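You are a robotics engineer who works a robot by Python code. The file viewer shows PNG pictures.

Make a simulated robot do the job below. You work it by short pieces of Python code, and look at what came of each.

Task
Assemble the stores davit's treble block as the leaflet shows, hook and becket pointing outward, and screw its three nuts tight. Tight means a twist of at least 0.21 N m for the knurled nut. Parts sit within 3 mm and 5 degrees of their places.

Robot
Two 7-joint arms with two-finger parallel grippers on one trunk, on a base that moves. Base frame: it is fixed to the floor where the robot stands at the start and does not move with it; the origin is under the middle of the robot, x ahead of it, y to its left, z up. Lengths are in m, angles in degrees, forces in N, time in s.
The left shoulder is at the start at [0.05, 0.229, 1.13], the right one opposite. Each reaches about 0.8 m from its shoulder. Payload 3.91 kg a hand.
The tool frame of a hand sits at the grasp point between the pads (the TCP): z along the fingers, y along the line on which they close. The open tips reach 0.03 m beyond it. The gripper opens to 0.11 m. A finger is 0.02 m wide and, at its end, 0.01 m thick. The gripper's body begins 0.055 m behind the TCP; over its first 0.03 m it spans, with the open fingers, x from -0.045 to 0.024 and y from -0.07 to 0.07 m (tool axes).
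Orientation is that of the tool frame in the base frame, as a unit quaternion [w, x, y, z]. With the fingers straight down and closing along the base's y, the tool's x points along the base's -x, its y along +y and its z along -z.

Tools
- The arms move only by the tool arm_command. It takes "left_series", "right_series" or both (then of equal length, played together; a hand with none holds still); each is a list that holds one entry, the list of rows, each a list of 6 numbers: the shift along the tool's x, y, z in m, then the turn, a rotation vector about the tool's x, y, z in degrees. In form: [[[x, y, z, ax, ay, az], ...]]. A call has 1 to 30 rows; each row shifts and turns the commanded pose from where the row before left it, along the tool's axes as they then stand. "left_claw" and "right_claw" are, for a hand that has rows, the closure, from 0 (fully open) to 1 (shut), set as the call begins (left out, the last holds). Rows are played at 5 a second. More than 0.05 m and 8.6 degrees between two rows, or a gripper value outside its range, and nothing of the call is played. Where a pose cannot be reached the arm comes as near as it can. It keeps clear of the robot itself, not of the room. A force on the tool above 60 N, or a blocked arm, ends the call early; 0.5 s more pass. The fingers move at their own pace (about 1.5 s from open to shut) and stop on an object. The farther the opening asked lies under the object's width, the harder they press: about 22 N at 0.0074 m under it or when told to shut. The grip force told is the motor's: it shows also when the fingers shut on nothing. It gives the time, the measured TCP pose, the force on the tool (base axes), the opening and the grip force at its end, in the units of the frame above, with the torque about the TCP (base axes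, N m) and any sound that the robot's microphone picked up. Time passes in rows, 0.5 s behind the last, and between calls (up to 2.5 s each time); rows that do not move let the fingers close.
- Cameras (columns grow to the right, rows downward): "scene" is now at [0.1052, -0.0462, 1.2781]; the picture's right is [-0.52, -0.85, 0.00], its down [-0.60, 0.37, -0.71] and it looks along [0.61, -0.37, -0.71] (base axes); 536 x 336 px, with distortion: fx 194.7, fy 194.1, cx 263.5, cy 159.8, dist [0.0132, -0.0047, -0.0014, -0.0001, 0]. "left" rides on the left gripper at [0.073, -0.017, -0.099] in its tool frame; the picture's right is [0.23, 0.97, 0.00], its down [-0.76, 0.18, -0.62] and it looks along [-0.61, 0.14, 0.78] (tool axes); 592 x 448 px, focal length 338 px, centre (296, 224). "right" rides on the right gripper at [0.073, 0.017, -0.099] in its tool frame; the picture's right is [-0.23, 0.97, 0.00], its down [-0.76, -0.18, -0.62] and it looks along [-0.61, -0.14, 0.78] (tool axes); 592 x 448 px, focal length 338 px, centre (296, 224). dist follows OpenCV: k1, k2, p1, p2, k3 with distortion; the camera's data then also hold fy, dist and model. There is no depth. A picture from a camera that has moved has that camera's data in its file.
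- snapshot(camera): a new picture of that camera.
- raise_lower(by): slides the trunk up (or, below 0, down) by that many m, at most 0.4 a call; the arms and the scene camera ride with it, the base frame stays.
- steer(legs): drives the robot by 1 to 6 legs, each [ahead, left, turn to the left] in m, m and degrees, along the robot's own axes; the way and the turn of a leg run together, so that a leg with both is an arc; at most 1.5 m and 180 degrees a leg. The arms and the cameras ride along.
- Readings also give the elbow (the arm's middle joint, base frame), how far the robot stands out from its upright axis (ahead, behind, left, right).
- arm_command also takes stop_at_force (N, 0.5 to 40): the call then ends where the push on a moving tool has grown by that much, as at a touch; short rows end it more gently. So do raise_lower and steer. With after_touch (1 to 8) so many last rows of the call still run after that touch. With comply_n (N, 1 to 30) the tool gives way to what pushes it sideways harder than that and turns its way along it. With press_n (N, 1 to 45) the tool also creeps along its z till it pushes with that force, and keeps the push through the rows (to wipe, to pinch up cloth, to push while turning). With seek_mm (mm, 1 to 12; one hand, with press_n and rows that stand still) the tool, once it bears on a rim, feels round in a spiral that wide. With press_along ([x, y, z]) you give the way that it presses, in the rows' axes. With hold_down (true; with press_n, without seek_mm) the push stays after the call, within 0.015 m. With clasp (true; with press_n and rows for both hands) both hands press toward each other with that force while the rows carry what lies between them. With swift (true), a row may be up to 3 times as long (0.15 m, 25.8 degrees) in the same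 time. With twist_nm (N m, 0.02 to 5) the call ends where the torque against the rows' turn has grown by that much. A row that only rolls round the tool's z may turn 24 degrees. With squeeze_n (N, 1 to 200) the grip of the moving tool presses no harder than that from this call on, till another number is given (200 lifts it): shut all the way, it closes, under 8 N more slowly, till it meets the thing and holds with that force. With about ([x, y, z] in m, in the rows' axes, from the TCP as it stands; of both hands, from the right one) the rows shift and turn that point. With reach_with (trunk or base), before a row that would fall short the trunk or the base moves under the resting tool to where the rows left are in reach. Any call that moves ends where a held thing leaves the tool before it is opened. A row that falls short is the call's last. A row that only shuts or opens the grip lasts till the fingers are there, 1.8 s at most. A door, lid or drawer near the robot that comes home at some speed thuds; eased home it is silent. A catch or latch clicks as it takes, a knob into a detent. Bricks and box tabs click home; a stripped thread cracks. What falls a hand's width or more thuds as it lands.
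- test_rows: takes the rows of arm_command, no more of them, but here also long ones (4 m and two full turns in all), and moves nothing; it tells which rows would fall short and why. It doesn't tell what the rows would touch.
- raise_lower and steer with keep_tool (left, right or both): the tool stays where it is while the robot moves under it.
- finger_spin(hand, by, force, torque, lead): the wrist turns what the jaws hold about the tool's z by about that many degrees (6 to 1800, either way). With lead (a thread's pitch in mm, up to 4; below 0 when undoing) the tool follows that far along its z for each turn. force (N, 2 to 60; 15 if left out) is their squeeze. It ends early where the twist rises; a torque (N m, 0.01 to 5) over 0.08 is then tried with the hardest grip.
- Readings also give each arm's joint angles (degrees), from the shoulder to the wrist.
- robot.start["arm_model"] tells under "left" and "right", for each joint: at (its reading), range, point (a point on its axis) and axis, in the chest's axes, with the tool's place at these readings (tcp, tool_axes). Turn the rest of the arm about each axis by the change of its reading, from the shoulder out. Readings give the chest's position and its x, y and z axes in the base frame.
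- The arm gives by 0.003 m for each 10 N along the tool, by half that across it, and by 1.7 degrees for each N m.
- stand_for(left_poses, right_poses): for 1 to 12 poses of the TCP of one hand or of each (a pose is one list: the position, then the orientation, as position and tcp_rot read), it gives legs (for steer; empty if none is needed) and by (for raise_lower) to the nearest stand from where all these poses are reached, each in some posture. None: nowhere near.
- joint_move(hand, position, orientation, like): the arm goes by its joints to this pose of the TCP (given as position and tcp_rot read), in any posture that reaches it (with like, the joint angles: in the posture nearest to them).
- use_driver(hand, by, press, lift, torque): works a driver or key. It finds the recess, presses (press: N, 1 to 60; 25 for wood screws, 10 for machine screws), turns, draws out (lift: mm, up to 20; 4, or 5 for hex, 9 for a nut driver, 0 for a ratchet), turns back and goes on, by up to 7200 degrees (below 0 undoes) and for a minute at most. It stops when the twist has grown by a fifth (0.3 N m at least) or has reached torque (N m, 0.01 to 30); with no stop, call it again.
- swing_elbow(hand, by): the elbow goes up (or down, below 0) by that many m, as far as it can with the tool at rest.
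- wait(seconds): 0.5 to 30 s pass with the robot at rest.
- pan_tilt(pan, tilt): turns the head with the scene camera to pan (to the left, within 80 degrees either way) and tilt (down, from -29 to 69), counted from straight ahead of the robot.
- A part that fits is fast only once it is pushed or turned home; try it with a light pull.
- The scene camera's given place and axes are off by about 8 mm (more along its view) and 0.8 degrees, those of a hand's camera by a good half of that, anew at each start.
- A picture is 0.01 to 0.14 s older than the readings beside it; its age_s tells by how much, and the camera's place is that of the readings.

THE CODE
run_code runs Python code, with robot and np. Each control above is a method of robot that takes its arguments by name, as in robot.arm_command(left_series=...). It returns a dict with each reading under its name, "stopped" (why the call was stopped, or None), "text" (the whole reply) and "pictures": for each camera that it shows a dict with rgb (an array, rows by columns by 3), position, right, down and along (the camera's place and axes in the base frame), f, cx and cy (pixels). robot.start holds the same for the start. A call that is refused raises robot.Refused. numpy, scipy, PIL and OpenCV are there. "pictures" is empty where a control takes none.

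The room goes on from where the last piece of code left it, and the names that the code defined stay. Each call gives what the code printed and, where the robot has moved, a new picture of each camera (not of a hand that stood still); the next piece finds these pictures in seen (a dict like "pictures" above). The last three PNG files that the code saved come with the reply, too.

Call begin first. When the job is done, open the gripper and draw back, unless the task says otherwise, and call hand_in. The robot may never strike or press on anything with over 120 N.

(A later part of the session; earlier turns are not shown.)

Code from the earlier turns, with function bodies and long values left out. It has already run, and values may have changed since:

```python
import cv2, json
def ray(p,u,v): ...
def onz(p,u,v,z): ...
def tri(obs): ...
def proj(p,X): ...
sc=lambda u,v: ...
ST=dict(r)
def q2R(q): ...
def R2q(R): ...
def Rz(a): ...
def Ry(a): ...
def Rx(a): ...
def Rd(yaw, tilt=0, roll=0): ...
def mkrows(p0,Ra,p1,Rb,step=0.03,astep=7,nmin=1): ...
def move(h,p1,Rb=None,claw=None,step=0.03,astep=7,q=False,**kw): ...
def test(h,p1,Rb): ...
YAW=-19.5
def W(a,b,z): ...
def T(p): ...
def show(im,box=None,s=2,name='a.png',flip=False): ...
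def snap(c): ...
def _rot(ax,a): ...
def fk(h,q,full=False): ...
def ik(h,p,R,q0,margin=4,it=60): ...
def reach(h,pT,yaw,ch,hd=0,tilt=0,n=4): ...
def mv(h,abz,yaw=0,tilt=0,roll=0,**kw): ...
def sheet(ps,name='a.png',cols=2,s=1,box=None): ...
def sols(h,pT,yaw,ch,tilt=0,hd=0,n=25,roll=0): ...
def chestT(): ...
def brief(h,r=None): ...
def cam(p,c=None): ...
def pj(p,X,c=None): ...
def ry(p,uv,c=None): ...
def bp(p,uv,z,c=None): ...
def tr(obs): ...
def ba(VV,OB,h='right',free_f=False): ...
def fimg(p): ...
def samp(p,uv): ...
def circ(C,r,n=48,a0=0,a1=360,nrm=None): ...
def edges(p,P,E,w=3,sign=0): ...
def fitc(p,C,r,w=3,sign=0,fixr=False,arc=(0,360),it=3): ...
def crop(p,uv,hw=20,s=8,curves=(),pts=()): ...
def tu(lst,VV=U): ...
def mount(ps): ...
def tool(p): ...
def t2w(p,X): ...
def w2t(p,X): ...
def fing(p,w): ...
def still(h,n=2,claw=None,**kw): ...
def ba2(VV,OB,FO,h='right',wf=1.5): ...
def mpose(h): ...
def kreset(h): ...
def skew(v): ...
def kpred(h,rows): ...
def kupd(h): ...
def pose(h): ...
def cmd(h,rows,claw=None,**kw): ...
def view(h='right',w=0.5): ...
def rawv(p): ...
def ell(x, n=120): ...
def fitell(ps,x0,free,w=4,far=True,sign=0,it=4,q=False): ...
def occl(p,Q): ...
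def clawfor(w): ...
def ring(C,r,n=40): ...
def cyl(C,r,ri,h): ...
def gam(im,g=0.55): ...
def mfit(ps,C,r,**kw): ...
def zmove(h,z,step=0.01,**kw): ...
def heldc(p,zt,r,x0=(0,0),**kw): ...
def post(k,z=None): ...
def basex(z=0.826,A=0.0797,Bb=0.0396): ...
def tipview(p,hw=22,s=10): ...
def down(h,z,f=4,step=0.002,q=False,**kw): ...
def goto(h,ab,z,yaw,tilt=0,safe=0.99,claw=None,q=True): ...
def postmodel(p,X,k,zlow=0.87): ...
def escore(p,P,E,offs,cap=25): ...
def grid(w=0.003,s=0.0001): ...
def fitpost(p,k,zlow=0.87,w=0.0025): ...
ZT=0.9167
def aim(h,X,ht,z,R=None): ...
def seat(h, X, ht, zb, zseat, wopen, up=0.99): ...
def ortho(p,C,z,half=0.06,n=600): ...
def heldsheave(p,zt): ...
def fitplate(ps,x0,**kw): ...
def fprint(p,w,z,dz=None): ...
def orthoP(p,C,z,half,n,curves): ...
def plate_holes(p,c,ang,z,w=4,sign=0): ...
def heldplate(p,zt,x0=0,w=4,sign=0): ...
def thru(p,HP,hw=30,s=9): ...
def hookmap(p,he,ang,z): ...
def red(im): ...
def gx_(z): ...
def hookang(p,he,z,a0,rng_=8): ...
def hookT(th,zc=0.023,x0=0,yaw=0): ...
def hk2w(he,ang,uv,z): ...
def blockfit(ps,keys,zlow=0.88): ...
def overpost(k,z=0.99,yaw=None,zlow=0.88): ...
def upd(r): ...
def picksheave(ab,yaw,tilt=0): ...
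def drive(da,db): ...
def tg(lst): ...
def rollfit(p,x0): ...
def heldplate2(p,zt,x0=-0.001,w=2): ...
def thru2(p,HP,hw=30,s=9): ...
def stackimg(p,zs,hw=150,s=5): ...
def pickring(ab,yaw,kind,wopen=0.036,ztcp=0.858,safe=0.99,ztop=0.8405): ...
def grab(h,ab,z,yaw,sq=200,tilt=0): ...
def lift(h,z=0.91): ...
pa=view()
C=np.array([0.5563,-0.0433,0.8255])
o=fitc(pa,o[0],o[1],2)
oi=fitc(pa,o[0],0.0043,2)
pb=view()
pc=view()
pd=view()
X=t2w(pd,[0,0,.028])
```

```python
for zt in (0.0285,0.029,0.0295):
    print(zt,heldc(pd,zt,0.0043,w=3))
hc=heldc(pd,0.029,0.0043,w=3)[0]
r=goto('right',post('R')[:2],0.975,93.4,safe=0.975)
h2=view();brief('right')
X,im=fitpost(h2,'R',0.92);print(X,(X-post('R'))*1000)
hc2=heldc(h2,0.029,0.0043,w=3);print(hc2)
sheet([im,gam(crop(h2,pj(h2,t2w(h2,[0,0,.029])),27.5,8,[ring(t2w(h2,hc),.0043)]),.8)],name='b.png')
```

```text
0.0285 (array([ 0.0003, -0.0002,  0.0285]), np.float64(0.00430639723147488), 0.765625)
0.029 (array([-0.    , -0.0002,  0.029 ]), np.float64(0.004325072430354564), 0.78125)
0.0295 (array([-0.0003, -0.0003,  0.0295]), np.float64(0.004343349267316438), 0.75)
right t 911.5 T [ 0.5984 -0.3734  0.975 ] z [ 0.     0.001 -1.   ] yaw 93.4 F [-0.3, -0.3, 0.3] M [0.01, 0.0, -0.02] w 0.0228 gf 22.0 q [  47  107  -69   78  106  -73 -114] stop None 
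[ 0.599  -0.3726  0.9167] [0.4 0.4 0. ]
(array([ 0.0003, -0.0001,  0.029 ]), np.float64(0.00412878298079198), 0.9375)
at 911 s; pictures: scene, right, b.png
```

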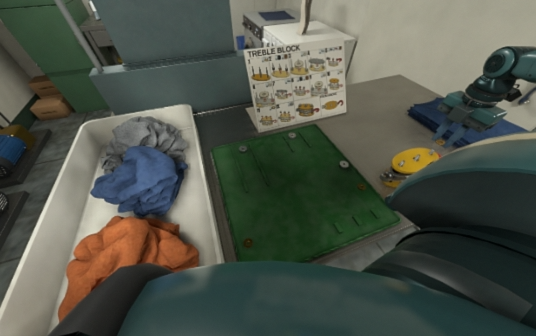

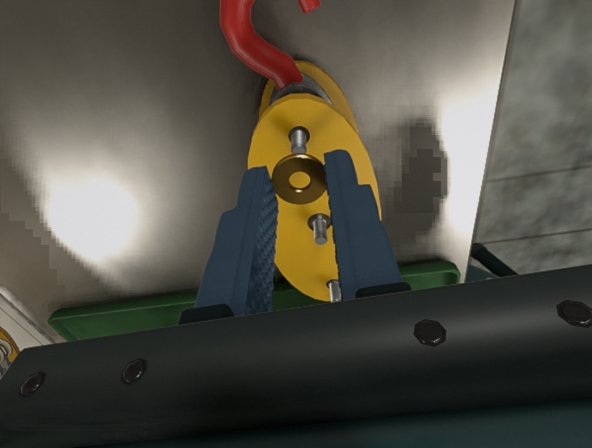

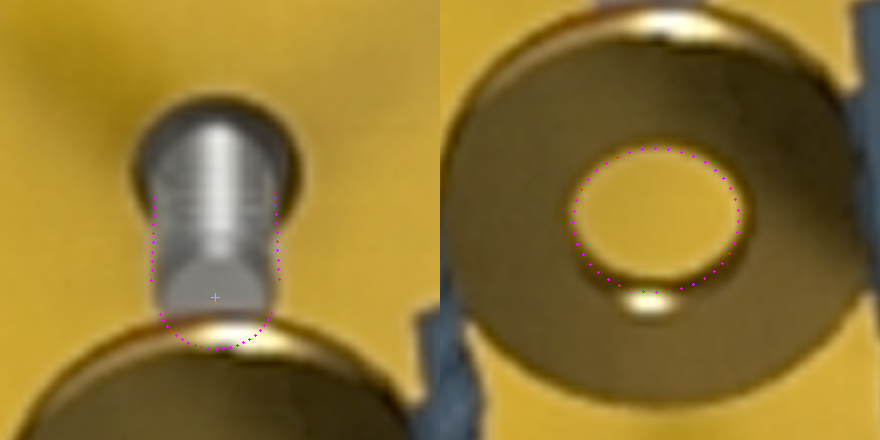

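```python
hc=np.array([0.0001,-0.0002,0.029])
X=np.array([0.5988,-0.3728,ZT])
aim('right',X,hc,ZT+0.030+0.003)
h3=view();brief('right')
def thru(p,X,hc,ri=.0044,zs=(0.028,0.030),s=14):
    c=t2w(p,hc)
    return [gam(crop(p,pj(p,c),24,s),.8),gam(crop(p,pj(p,c),24,s,[ring(X,.0031)]+[ring(t2w(p,[hc[0],hc[1],z]),ri) for z in zs]),.8)]
sheet(thru(h3,X,hc),name='b.png')
```

```text
right t 912.7 T [ 0.5986 -0.3728  0.9496] z [ 0.     0.001 -1.   ] yaw 93.4 F [-0.3, -1.1, 0.1] M [0.0, -0.01, 0.04] w 0.0228 gf 22.3 q [  46  106  -72   78  107  -69 -114] stop None
at 913 s; pictures: scene, right, b.png
```

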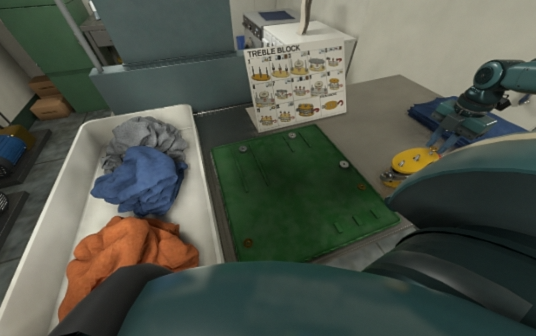

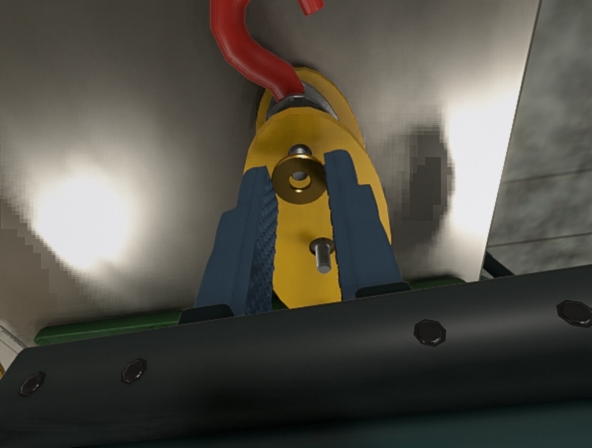

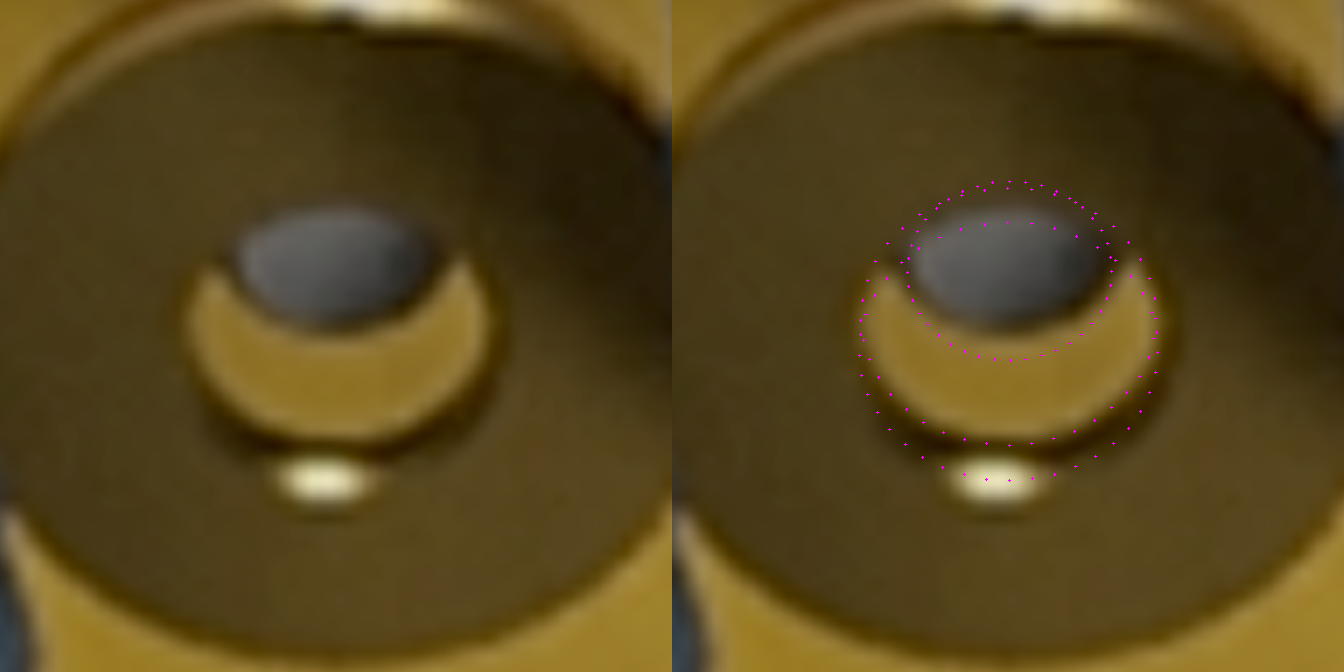

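```python
cmd('right',[[0.0004,0,0,0,0,0]])
r=down('right',ZT+0.030+0.0003,f=2.5,step=0.001)
h3=view();print(mpose('right')[0][2])
sheet(thru(h3,X,hc),name='b.png')
```

```text
right t 914.2 T [ 0.5985 -0.3733  0.947 ] z [ 0.     0.001 -1.   ] yaw 93.4 F [0.5, -0.5, -0.3] M [-0.02, 0.01, 0.01] w 0.0228 gf 22.1 q [  46  105  -72   78  107  -69 -114] stop None 
0.9472
at 915 s; pictures: scene, b.png
```

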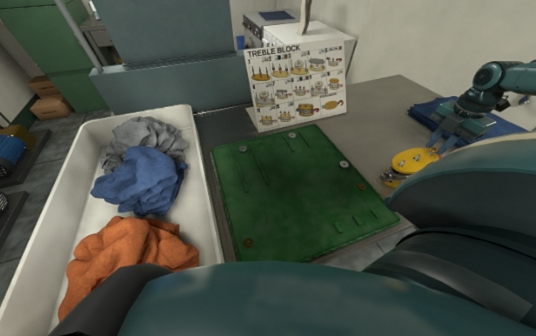

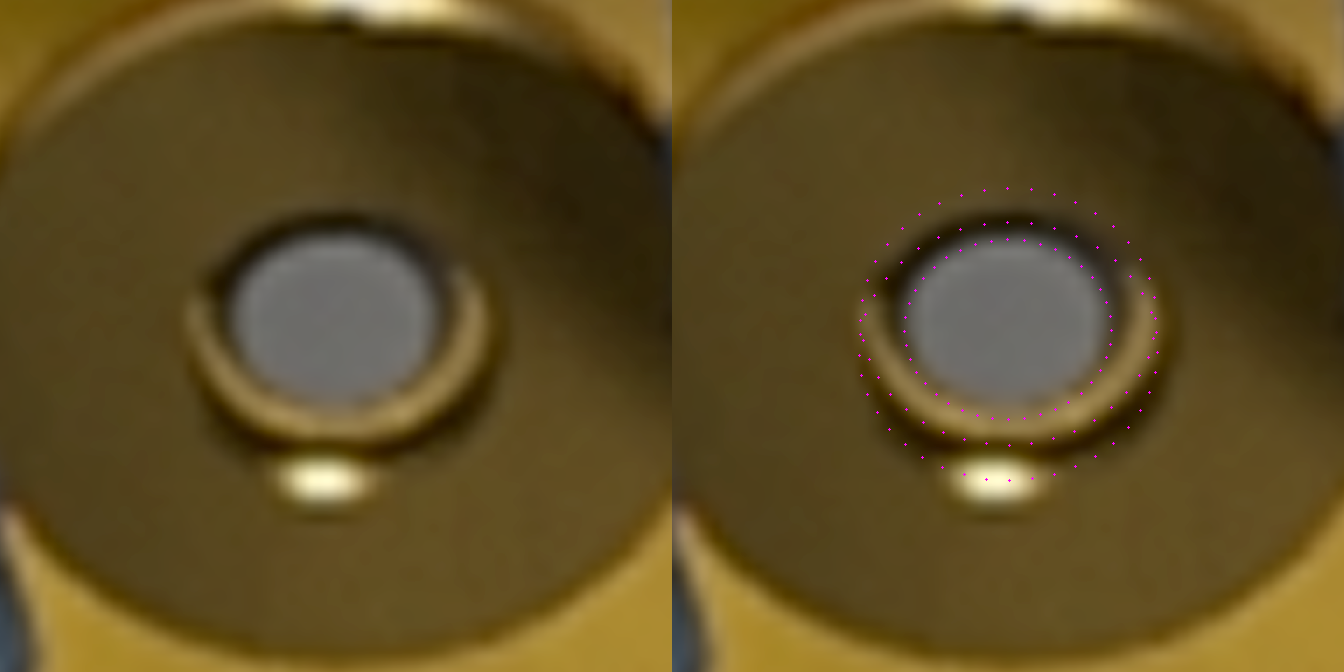

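```python
r=down('right',0.899+0.030-0.004,f=3,step=0.001)
h4=view();print(mpose('right')[0][2])
sheet(thru(h4,X,hc),name='b.png')
```

```text
right t 919.2 T [ 0.5985 -0.3733  0.9307] z [ 0.     0.001 -1.   ] yaw 93.4 F [0.2, 0.1, 0.1] M [-0.01, -0.01, -0.01] w 0.0227 gf 22.3 q [  46  104  -74   77  107  -66 -114] stop stopped in row 20 (right hand): the force on the tool changed by as much as was asked; the commanded pose now lies on the row's line, as far along as the tool got 
0.9307
at 920 s; pictures: scene, right, b.png
```

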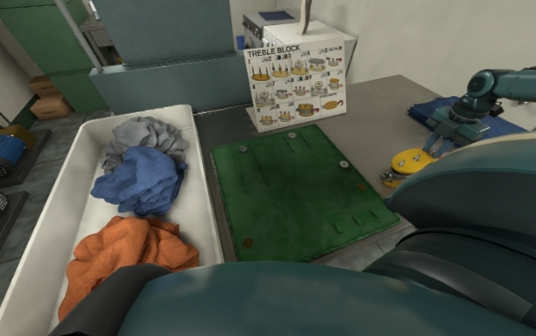

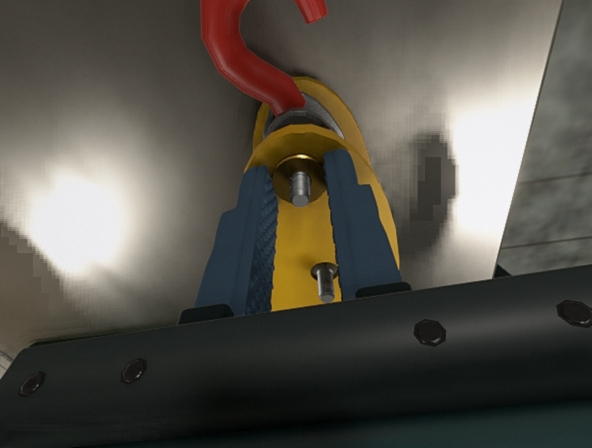

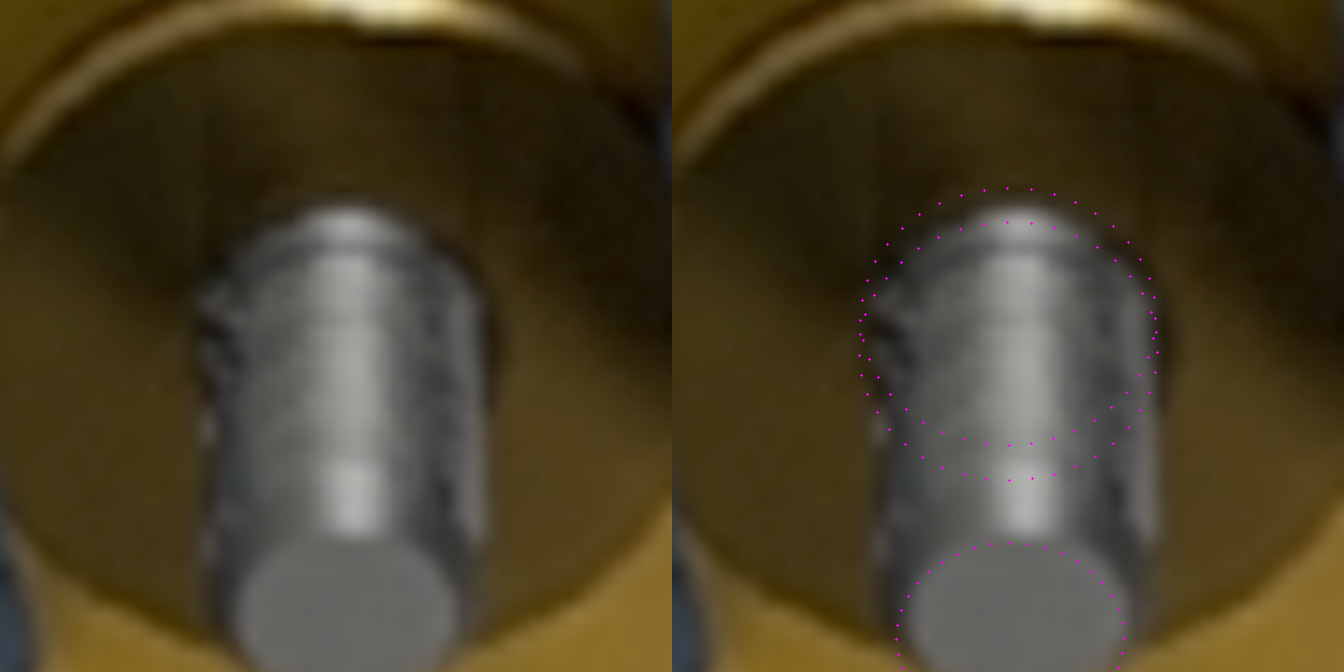

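```python
still('right',3,clawfor(0.033))
zmove('right',0.975,step=0.01,q=True)
h5=view()
def lookw(ab,yaw=90,safe=0.975):
    r=goto('right',ab,0.885,yaw,claw=clawfor(0.033),safe=safe,q=False)
    pa=view();C=np.array([ab[0],ab[1],0.8255])
    o=fitc(pa,C,0.01175,6);o=fitc(pa,o[0],o[1],2);print(o)
    return pa,o[0]
pa,C=lookw((0.6014,-0.1557))
sheet([gam(crop(h5,pj(h5,post('R',.905)),50,6),.8),gam(crop(pa,pj(pa,C),75,4,[ring(C,.01175),fprint(pa,.033,0.8245),fprint(pa,.033,0.835)]))],name='b.png')
```

```text
right t 925.6 T [ 0.6014 -0.1558  0.8848] z [-0. -0. -1.] yaw 90.0 F [0.9, 1.0, -0.1] M [-0.01, 0.0, 0.0] w 0.0334 gf 0.0 q [ 37 101 -67 117  84 -59 -63] stop None 
(array([ 0.6007, -0.1565,  0.8255]), np.float64(0.01160721842292614), 0.984375)
at 926 s; pictures: scene, right, b.png
```

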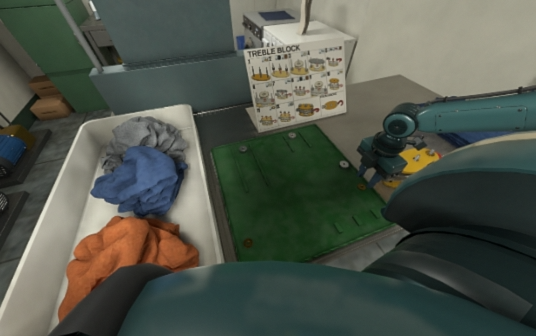

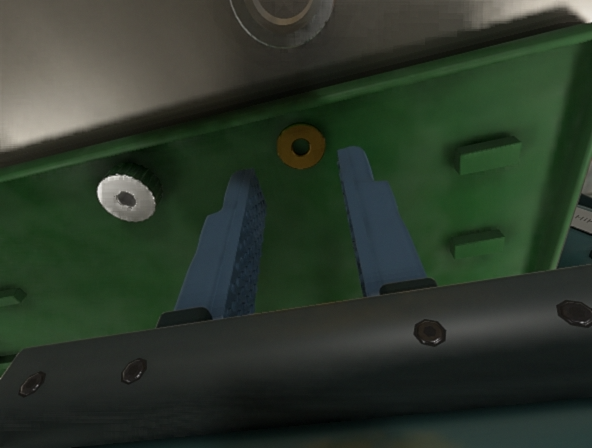

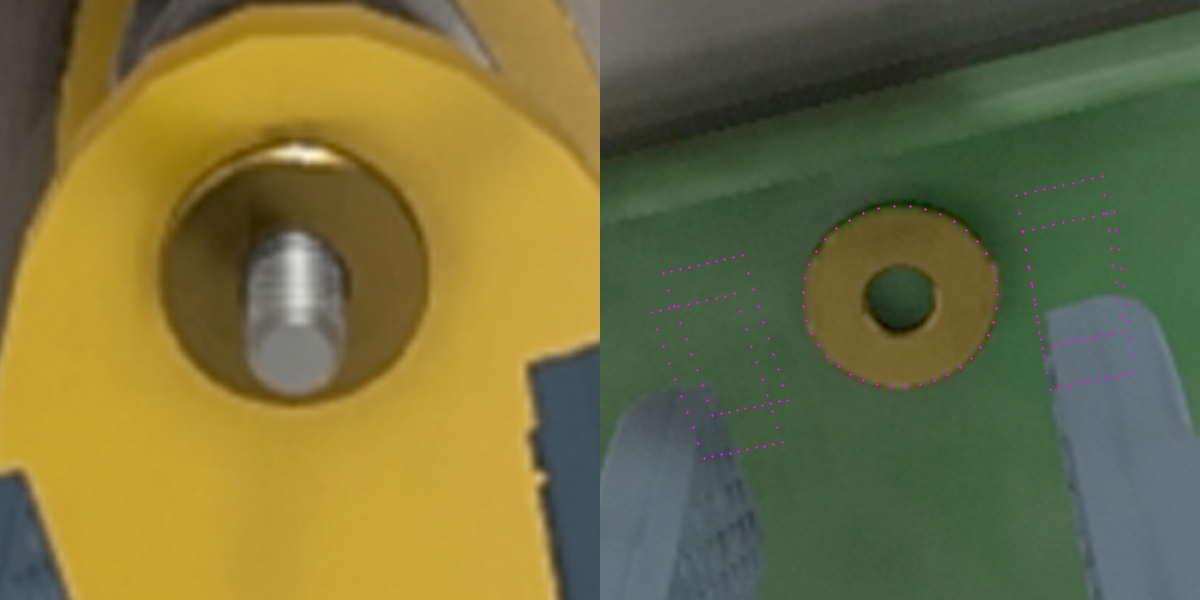

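```python
def pickw(C,yaw=90):
    mv('right',(C[0],C[1],0.863),yaw,q=True,step=0.005,stop_at_force=4)
    if ST['stopped']: brief('right');return None
    r=down('right',0.849,f=2.5,step=0.001)
    if not r['stopped'] or pose('right')[0][2]>0.857: print('floor?');return None
    pb=view();o=heldc(pb,0.029,0.0043,w=5);print('before',o)
    if o and o[2]>0.5 and abs(o[0][1])>0.0007: cmd('right',[[0,o[0][1],0,0,0,0]]+[[0]*6])
    still('right',5,1.0,squeeze_n=200);brief('right')
    if abs(ST['right_grip_width']-0.0228)>0.001: print('width?');return None
    if not lift('right',0.89): return None
    pd=view();o=heldc(pd,0.029,0.0043,w=3);print('held',o)
    sheet([gam(crop(pb,pj(pb,t2w(pb,[0,0,.028])),50,6)),gam(crop(pd,pj(pd,t2w(pd,[0,0,.028])),50,6,[ring(t2w(pd,o[0]),.0043)]))],name='b.png')
    return o[0]
hc=pickw(C)
```

```text
right t 930.1 T [ 0.6007 -0.1564  0.8531] z [ 0.  0. -1.] yaw 90.0 F [0.5, -0.1, -0.1] M [-0.01, -0.01, 0.01] w 0.0334 gf 0.1 q [ 34  98 -69 114  81 -56 -61] stop stopped in row 11 (right hand): the force on the tool changed by as much as was asked; the commanded pose now lies on the row's line, as far along as the tool got 
before (array([0.0004, 0.001 , 0.029 ]), np.float64(0.00448837328317012), 1.0)
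right t 932.5 T [ 0.5999 -0.1564  0.8538] z [ 0.  0. -1.] yaw 90.0 F [-0.5, -1.5, 0.0] M [-0.01, 0.02, 0.01] w 0.023 gf 22.4 q [ 34  98 -70 114  81 -56 -61] stop None 
held (array([ 0.0002, -0.0003,  0.029 ]), np.float64(0.004466262514334473), 0.8125)
at 939 s; pictures: scene, right, b.png
```

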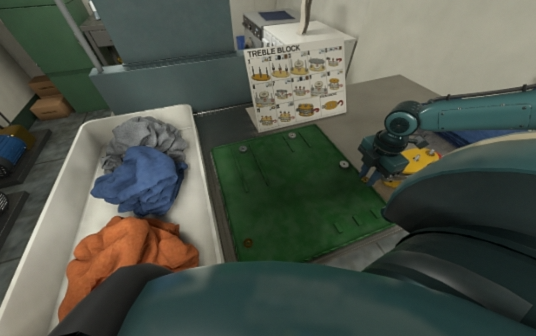

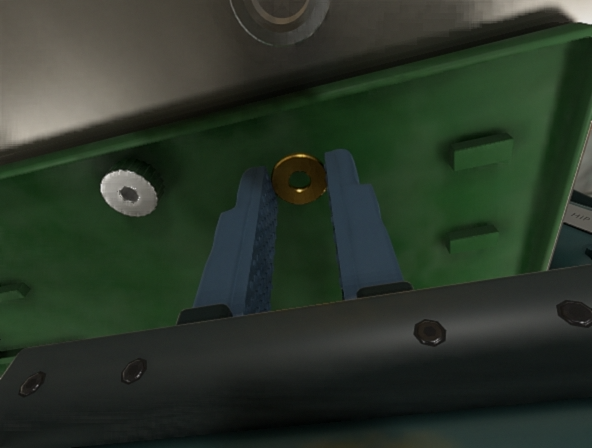

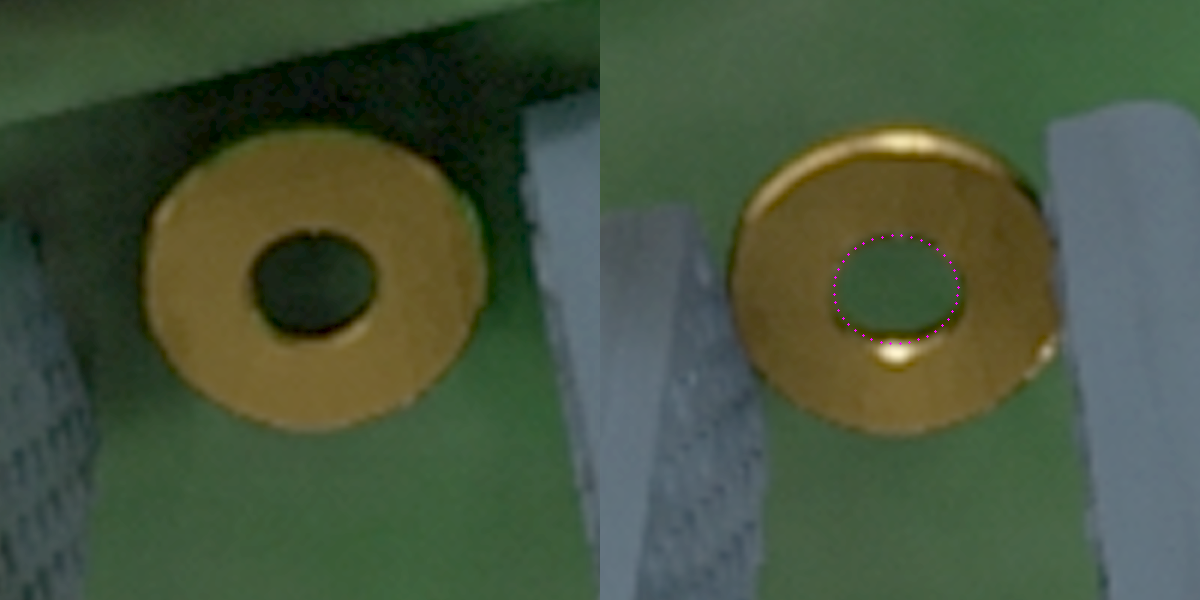

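```python
def washover(k,hc):
    r=goto('right',post(k)[:2],0.980,93.4,safe=0.98)
    h2=view();X,im=fitpost(h2,k,0.92);print(X,(X-post(k))*1000)
    aim('right',X,hc,ZT+0.030+0.004)
    r=down('right',ZT+0.030+0.001,f=2.5,step=0.001)
    h3=view();sheet([cv2.resize(im,(672,672))]+thru(h3,X,hc),name='b.png',cols=3,s=.75)
    return X
hc=np.array([0.0004,-0.0002,0.029])
X=washover('C',hc)
```

```text
[ 0.595  -0.3119  0.9167] [-0.1  1.7  0. ]
right t 943.5 T [ 0.5947 -0.3115  0.9477] z [-0. -0. -1.] yaw 93.4 F [0.4, -0.4, 0.1] M [0.0, -0.01, 0.05] w 0.023 gf 21.3 q [  42  110  -69   94  105  -64 -102] stop None
at 944 s; pictures: scene, right, b.png
```

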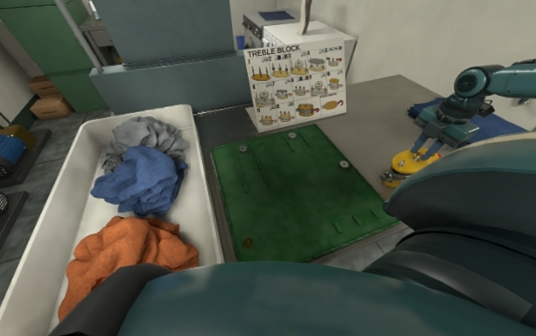

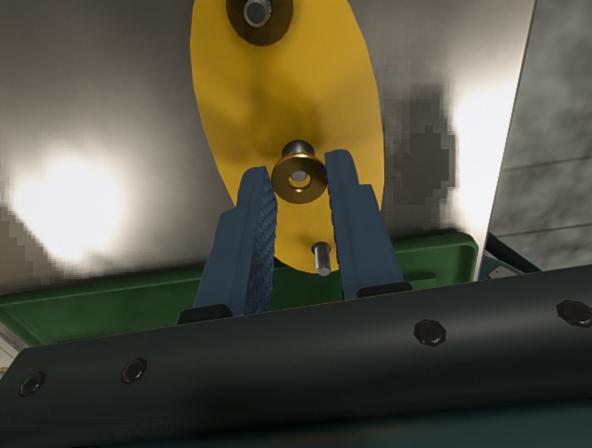

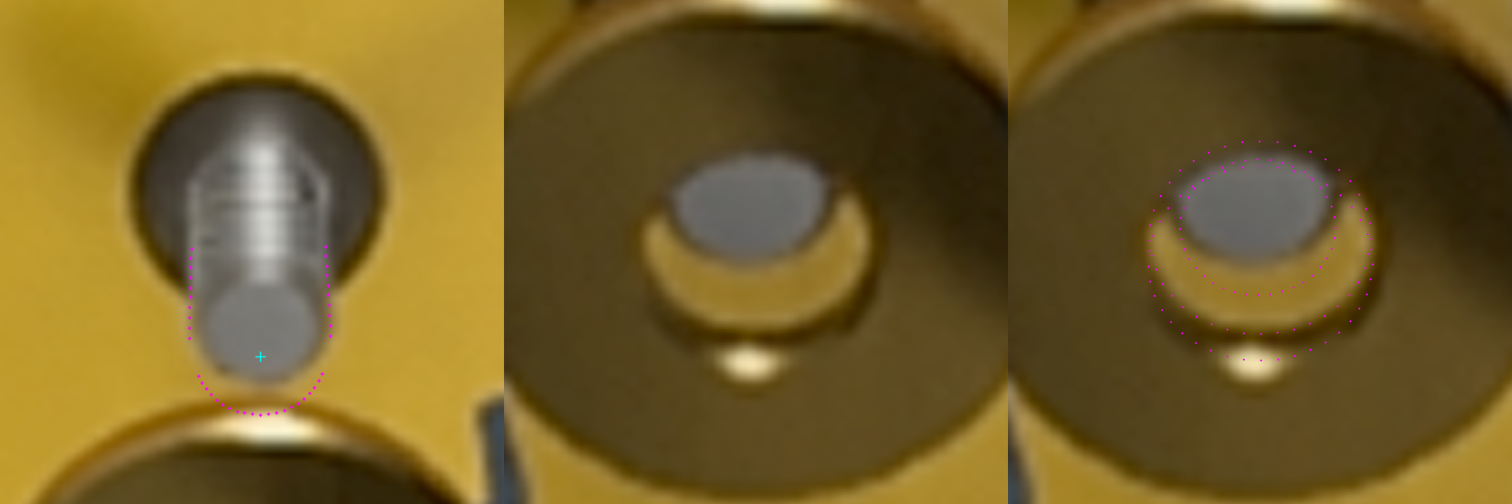

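```python
cmd('right',[[0.0014,-0.0002,0,0,0,0],[0]*6])
X=post('C')
r=down('right',ZT+0.030+0.0002,f=2.5,step=0.001)
h3=view();sheet(thru(h3,X,hc),name='b.png',s=.75)
```

```text
right t 945.1 T [ 0.5951 -0.3128  0.9468] z [-0. -0. -1.] yaw 93.4 F [-0.5, 0.3, -0.9] M [-0.01, -0.01, 0.02] w 0.023 gf 22.0 q [  42  110  -69   93  105  -64 -102] stop None
at 946 s; pictures: scene, b.png
```

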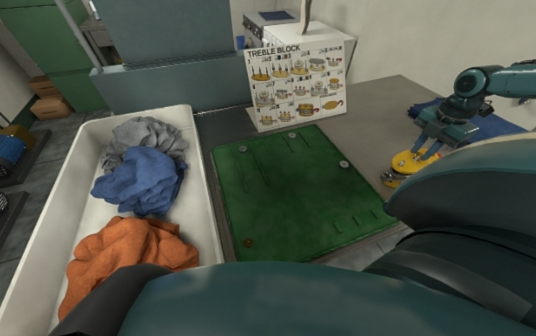

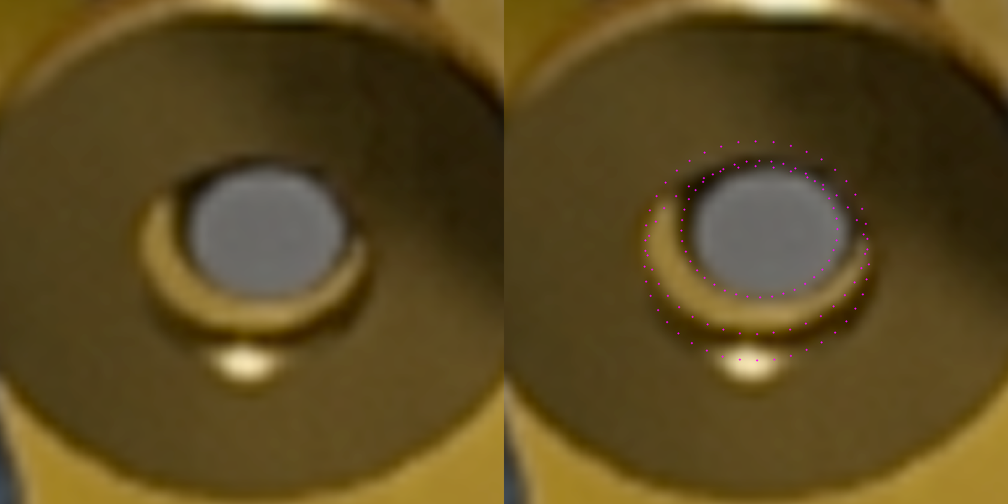

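```python
cmd('right',[[0.0001,0.0004,0,0,0,0]])
def washdown():
    r=down('right',0.899+0.030-0.004,f=3,step=0.001)
    h4=view();z=pose('right')[0][2];print(z)
    if abs(z-0.930)<0.0025:
        still('right',3,clawfor(0.033));zmove('right',0.98,step=0.01,q=True);h5=view();show(gam(h5['rgb'],.8),box=(150,0,450,320),s=3,name='b.png');return True
    sheet(thru(h4,X,hc),name='b.png');return False
print(washdown())
```

```text
right t 950.5 T [ 0.5947 -0.313   0.9296] z [-0. -0. -1.] yaw 93.4 F [0.3, -0.5, 0.5] M [-0.02, -0.02, 0.02] w 0.023 gf 22.1 q [  41  109  -71   93  104  -62 -102] stop stopped in row 21 (right hand): the force on the tool changed by as much as was asked; the commanded pose now lies on the row's line, as far along as the tool got 
0.9296
True
at 954 s; pictures: scene, right, b.png
```

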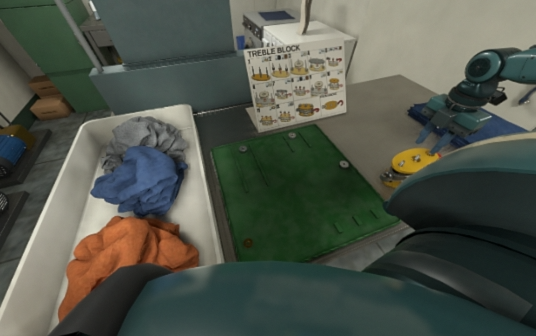

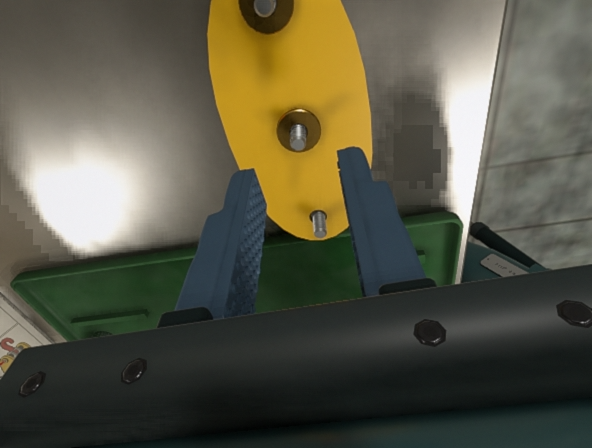

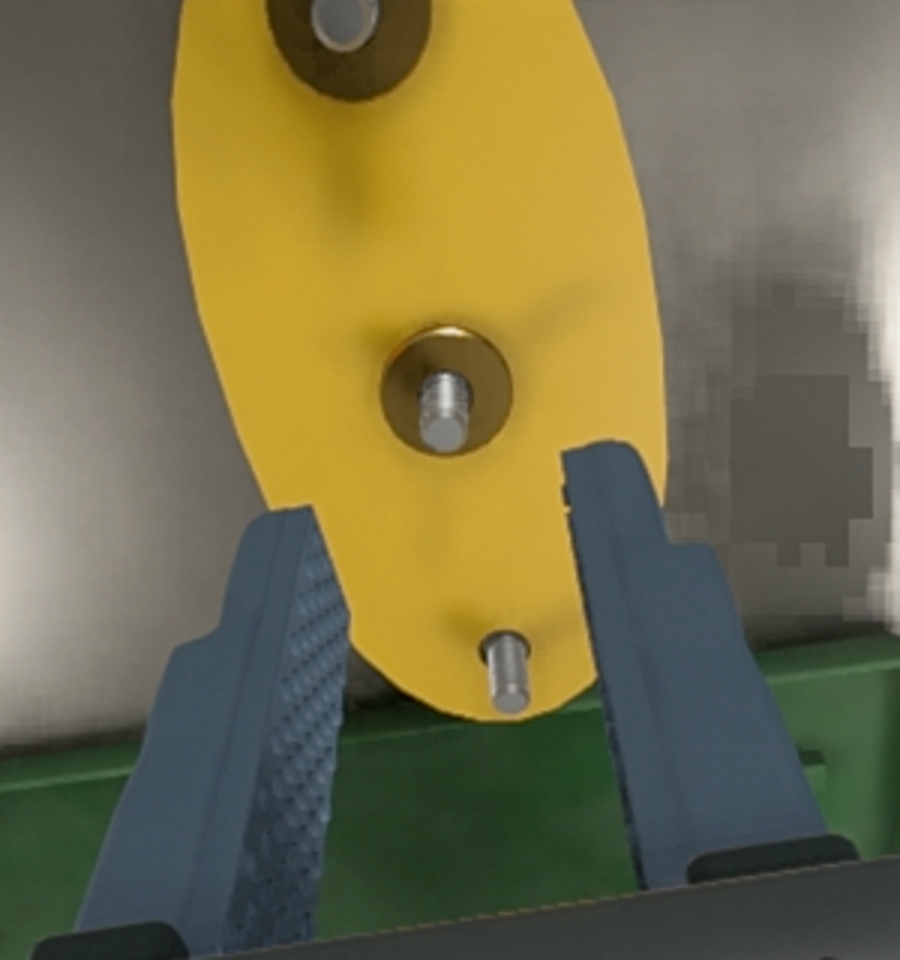

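```python
r=test('right',W(0.5518,0.2228,1.0),Rd(YAW+90))
r=goto('right',(0.5518,0.18),1.0,90,safe=1.0,q=False)
r=test('right',W(0.5518,0.2228,0.853),Rd(YAW+90))
pa=view()
```

```text
every row is in reach
right t 957.0 T [0.5648 0.0382 1.0013] z [-0.002 -0.003 -1.   ] yaw 91.1 F [-0.1, -0.2, -0.3] M [-0.01, -0.01, -0.01] w 0.0328 gf 0.0 q [  41   75  -39  144   86 -101  -20] stop None ['right hand out of reach, approached as far as the arm can: row 10 (row 10: joint 4 at its end (1 is at the shoulder); short by 0.028 m and 0.0 degrees)']
every row is in reach
at 958 s; pictures: scene, right
```

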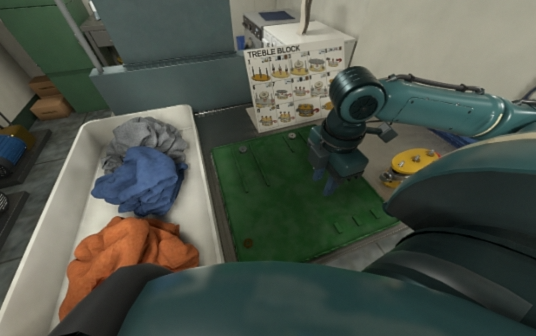

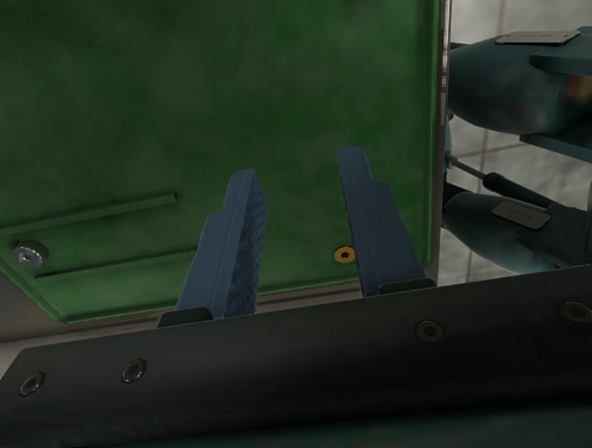

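```python
kreset('right')
r=mv('right',(0.60,0.06,0.92),90,step=0.02)
r=test('right',W(0.5518,0.20,0.885),Rd(YAW+90))
if 'every row' in r['text']:
    r=mv('right',(0.5518,0.20,0.885),90,step=0.015,stop_at_force=6)
    pa=view();C=np.array([0.5518,0.2228,0.8255])
    o=fitc(pa,C,0.01175,6);o=fitc(pa,o[0],o[1],2);print(o);C=o[0]
    r=test('right',W(C[0],C[1],0.852),Rd(YAW+90))
    sheet([gam(crop(pa,pj(pa,C),75,4,[ring(C,.01175)]))],cols=1,name='b.png',s=1.5)
```

```text
right t 959.0 T [0.6003 0.0603 0.9195] z [ 0.001  0.    -1.   ] yaw 89.9 F [0.3, -0.5, 0.2] M [0.0, 0.0, 0.02] w 0.0328 gf 0.0 q [ 35  66 -48 134  68 -96 -22] stop None 
every row is in reach
right t 965.4 T [0.5526 0.1997 0.8845] z [ 0.001 -0.001 -1.   ] yaw 89.9 F [0.2, 0.5, -0.5] M [-0.03, -0.01, 0.02] w 0.0328 gf 0.0 q [  46   38  -73  132   57 -102    3] stop None 
(array([0.5521, 0.2244, 0.8255]), np.float64(0.011692043138517114), 0.9375)
every row is in reach
at 966 s; pictures: scene, right, b.png
```

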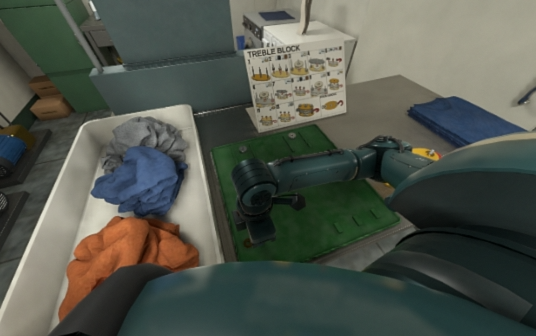

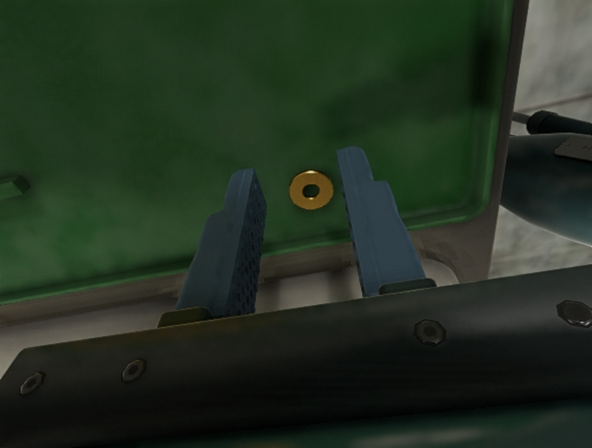

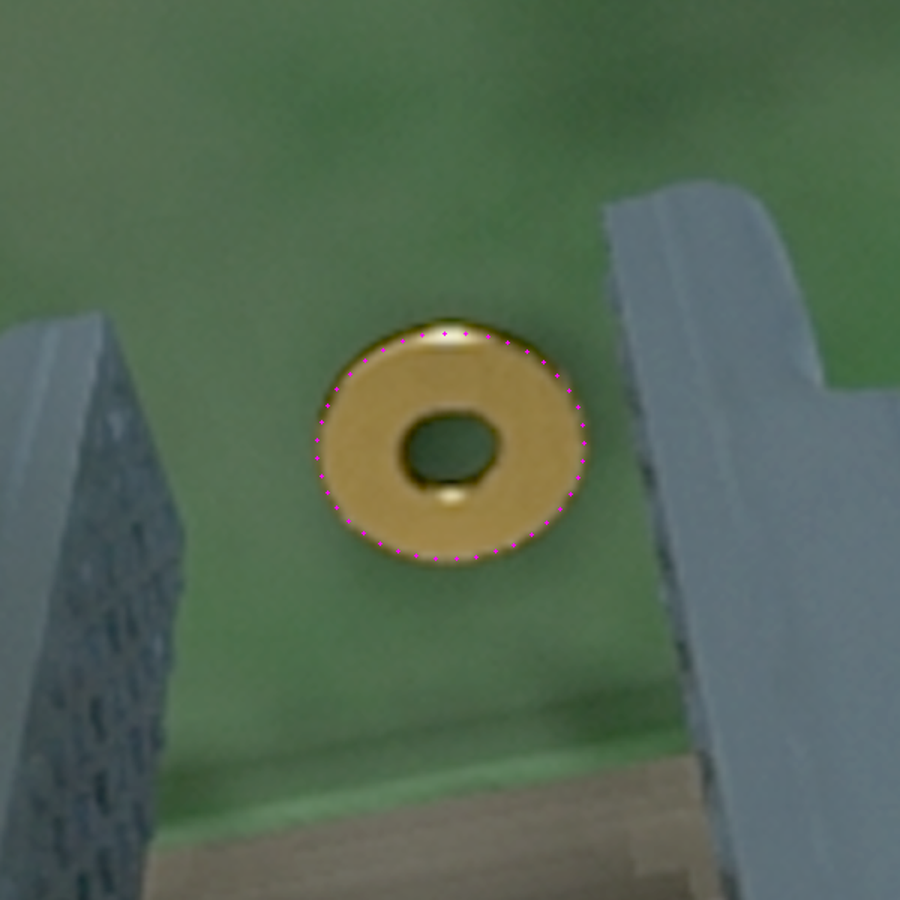

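```python
print('elbow',T(ST['right_elbow']))
if ST['right_elbow'][2]>1.03:
    mv('right',(C[0],C[1],0.875),90,step=0.005,stop_at_force=4)
    if not ST['stopped']:
        hc=pickw(C);print('elbow',T(ST['right_elbow']))
```

```text
elbow [ 0.5531 -0.0958  1.0203]
at 966 s; pictures: none, as the robot has not moved
```

```python
mv('right',(C[0],C[1],0.875),90,step=0.005,stop_at_force=4)
print('elbow',T(ST['right_elbow']))
if not ST['stopped'] and ST['right_elbow'][2]>0.99:
    hc=pickw(C);print('elbow',T(ST['right_elbow']))
```

```text
right t 967.5 T [0.5522 0.2244 0.875 ] z [-0.002  0.001 -1.   ] yaw 90.0 F [-0.1, 0.4, 0.8] M [0.0, -0.03, 0.02] w 0.0328 gf 0.0 q [  46   33  -75  128   55 -103    4] stop None 
elbow [ 0.5577 -0.0732  1.0089]
right t 971.8 T [0.5524 0.2244 0.8544] z [ 0.  0. -1.] yaw 90.0 F [0.3, 0.6, 0.4] M [-0.01, 0.0, 0.01] w 0.0328 gf 0.1 q [  44   33  -77  126   52 -100    3] stop stopped in row 14 (right hand): the force on the tool changed by as much as was asked; the commanded pose now lies on the row's line, as far along as the tool got 
before (array([-0.001 , -0.0007,  0.029 ]), np.float64(0.00457180536425863), 0.96875)
right t 974.3 T [0.5537 0.2243 0.8544] z [ 0.001 -0.    -1.   ] yaw 89.9 F [0.2, -0.6, 0.8] M [-0.02, -0.01, 0.0] w 0.0228 gf 22.2 q [  45   33  -76  126   52 -100    3] stop None 
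held (array([-0.0006, -0.0002,  0.029 ]), np.float64(0.004798165778546008), 0.828125)
elbow [ 0.5725 -0.0702  1.0279]
at 981 s; pictures: scene, right, b.png
```

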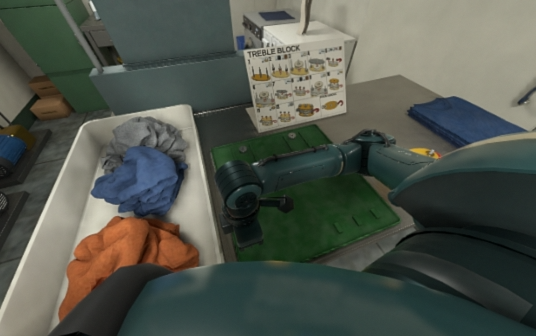

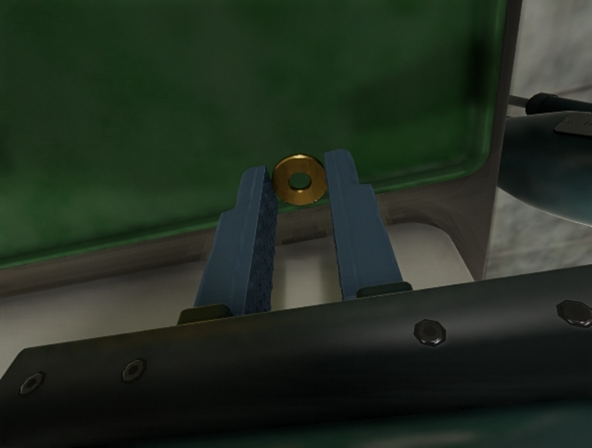

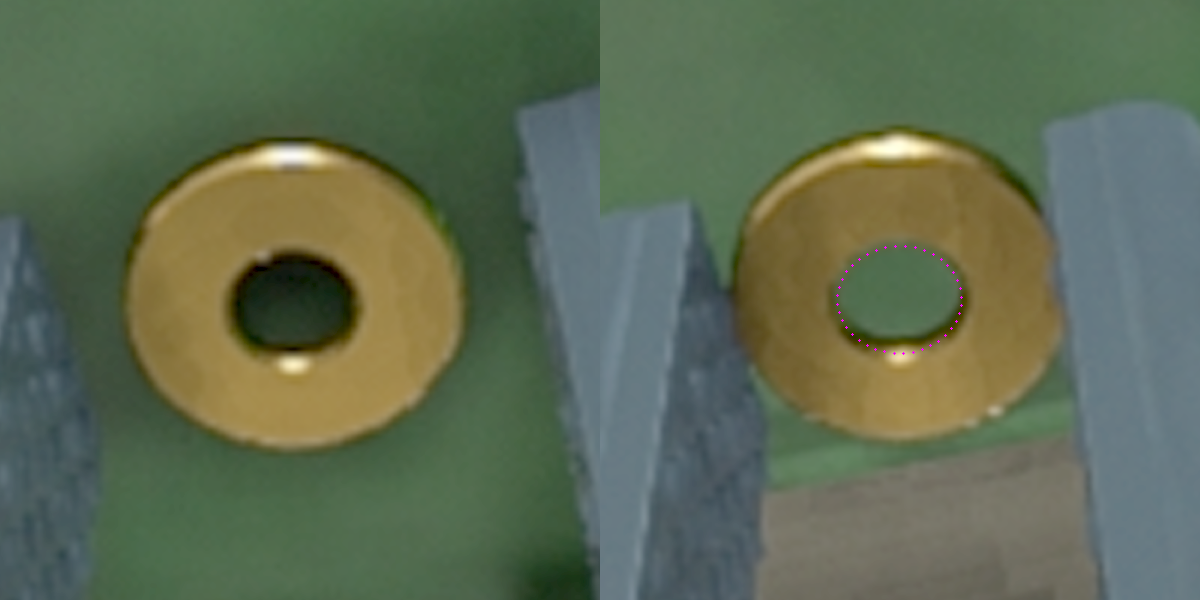

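```python
hc=np.array([-0.0002,-0.0002,0.029])
ok=True
for wp in [(0.58,0.14,0.915),(0.61,0.04,0.93),(0.61,-0.08,0.96),(0.60,-0.15,0.985)]:
    r=mv('right',wp,90,step=0.015);print('elbow',T(ST['right_elbow']))
    if r['stopped'] or 'out of reach' in r['text']: ok=False;break
if ok:
    r=goto('right',post('L')[:2],0.985,93.4,safe=0.985)
    h2=view();X,im=fitpost(h2,'L',0.92);print(X,(X-post('L'))*1000)
    if np.linalg.norm(X-post('L'))>0.0015: X=post('L')
    aim('right',X,hc,ZT+0.030+0.004)
    r=down('right',ZT+0.030+0.001,f=2.5,step=0.001)
    h3=view();sheet([cv2.resize(im,(672,672))]+thru(h3,X,hc),name='b.png',cols=3,s=.75)
```

```text
right t 982.5 T [0.5799 0.1401 0.915 ] z [ 0. -0. -1.] yaw 90.0 F [0.0, 0.2, -0.5] M [0.02, -0.01, -0.01] w 0.0228 gf 22.3 q [ 54  52 -72 135  67 -97  -4] stop None 
elbow [ 0.5421 -0.1582  1.0777]
right t 984.5 T [0.6104 0.04   0.93  ] z [-0.  0. -1.] yaw 90.1 F [0.9, 0.0, 0.3] M [0.01, 0.0, -0.03] w 0.0228 gf 22.3 q [ 53  73 -66 133  75 -88 -24] stop None 
elbow [ 0.468  -0.2258  1.1326]
right t 986.7 T [ 0.6103 -0.08    0.9599] z [-0.  0. -1.] yaw 90.1 F [-0.3, 0.2, -0.2] M [0.02, 0.0, -0.02] w 0.0228 gf 22.2 q [ 51  97 -63 128  86 -78 -49] stop None 
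elbow [ 0.3764 -0.2576  1.2085]
right t 988.3 T [ 0.6004 -0.1499  0.9849] z [-0.  0. -1.] yaw 90.1 F [0.4, -0.1, -0.7] M [0.01, -0.01, 0.02] w 0.0228 gf 22.1 q [ 55 107 -66 122  94 -77 -65] stop None 
elbow [ 0.3302 -0.2558  1.2413]
[ 0.5929 -0.2542  0.9167] [1.3 0.  0. ]
right t 992.0 T [ 0.5931 -0.2545  0.9477] z [-0.001  0.002 -1.   ] yaw 93.4 F [-0.4, -0.9, -0.1] M [-0.03, -0.01, -0.04] w 0.0228 gf 22.1 q [ 52 110 -75 105  97 -68 -90] stop None
at 993 s; pictures: scene, right, b.png
```

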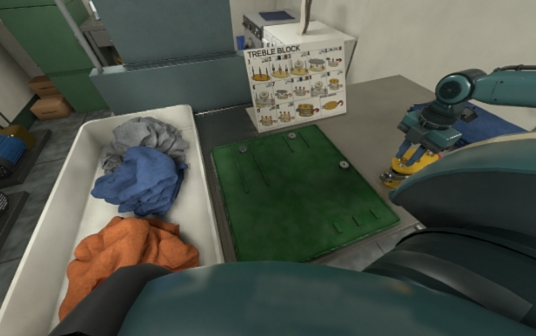

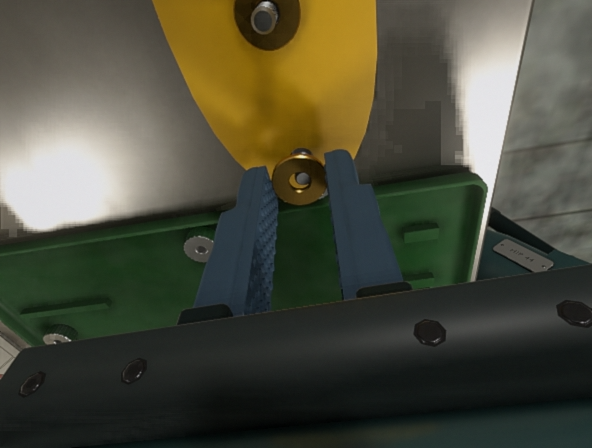

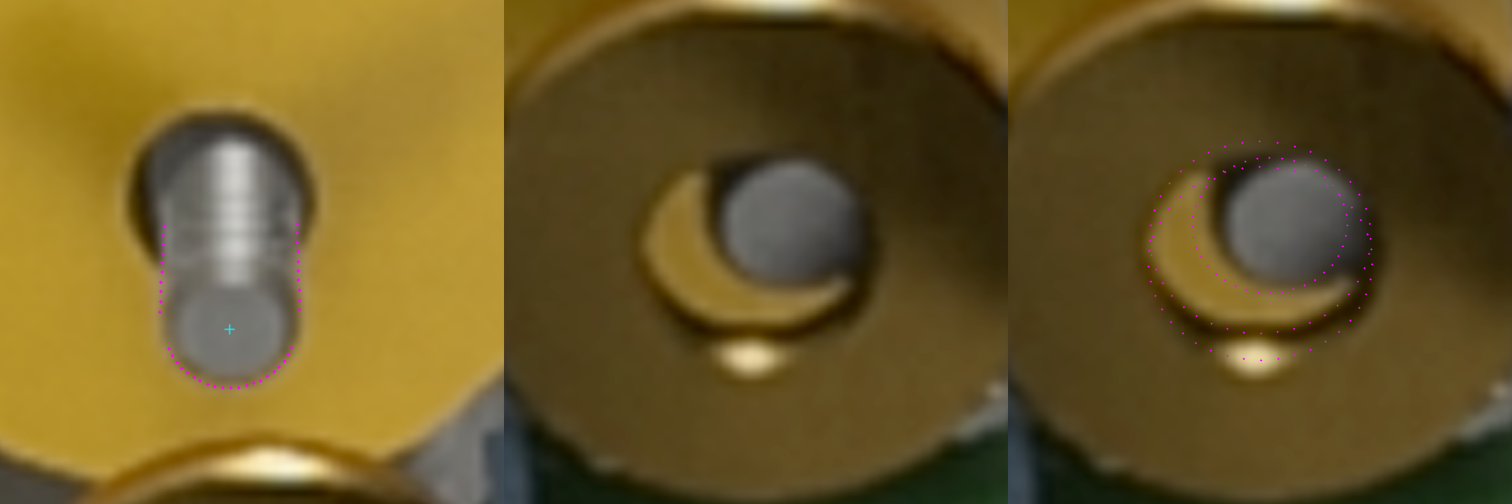

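```python
cmd('right',[[-0.0002,0.0014,0,0,0,0],[0]*6])
X=post('L')
r=down('right',ZT+0.030+0.0002,f=2.5,step=0.001)
h3=view();sheet(thru(h3,X,hc),name='b.png',s=.75)
```

```text
right t 993.5 T [ 0.5916 -0.2544  0.9468] z [-0.001  0.002 -1.   ] yaw 93.4 F [0.0, 0.7, 0.0] M [0.0, 0.0, -0.02] w 0.0228 gf 22.0 q [ 52 110 -75 106  97 -67 -90] stop None
at 994 s; pictures: scene, b.png
```

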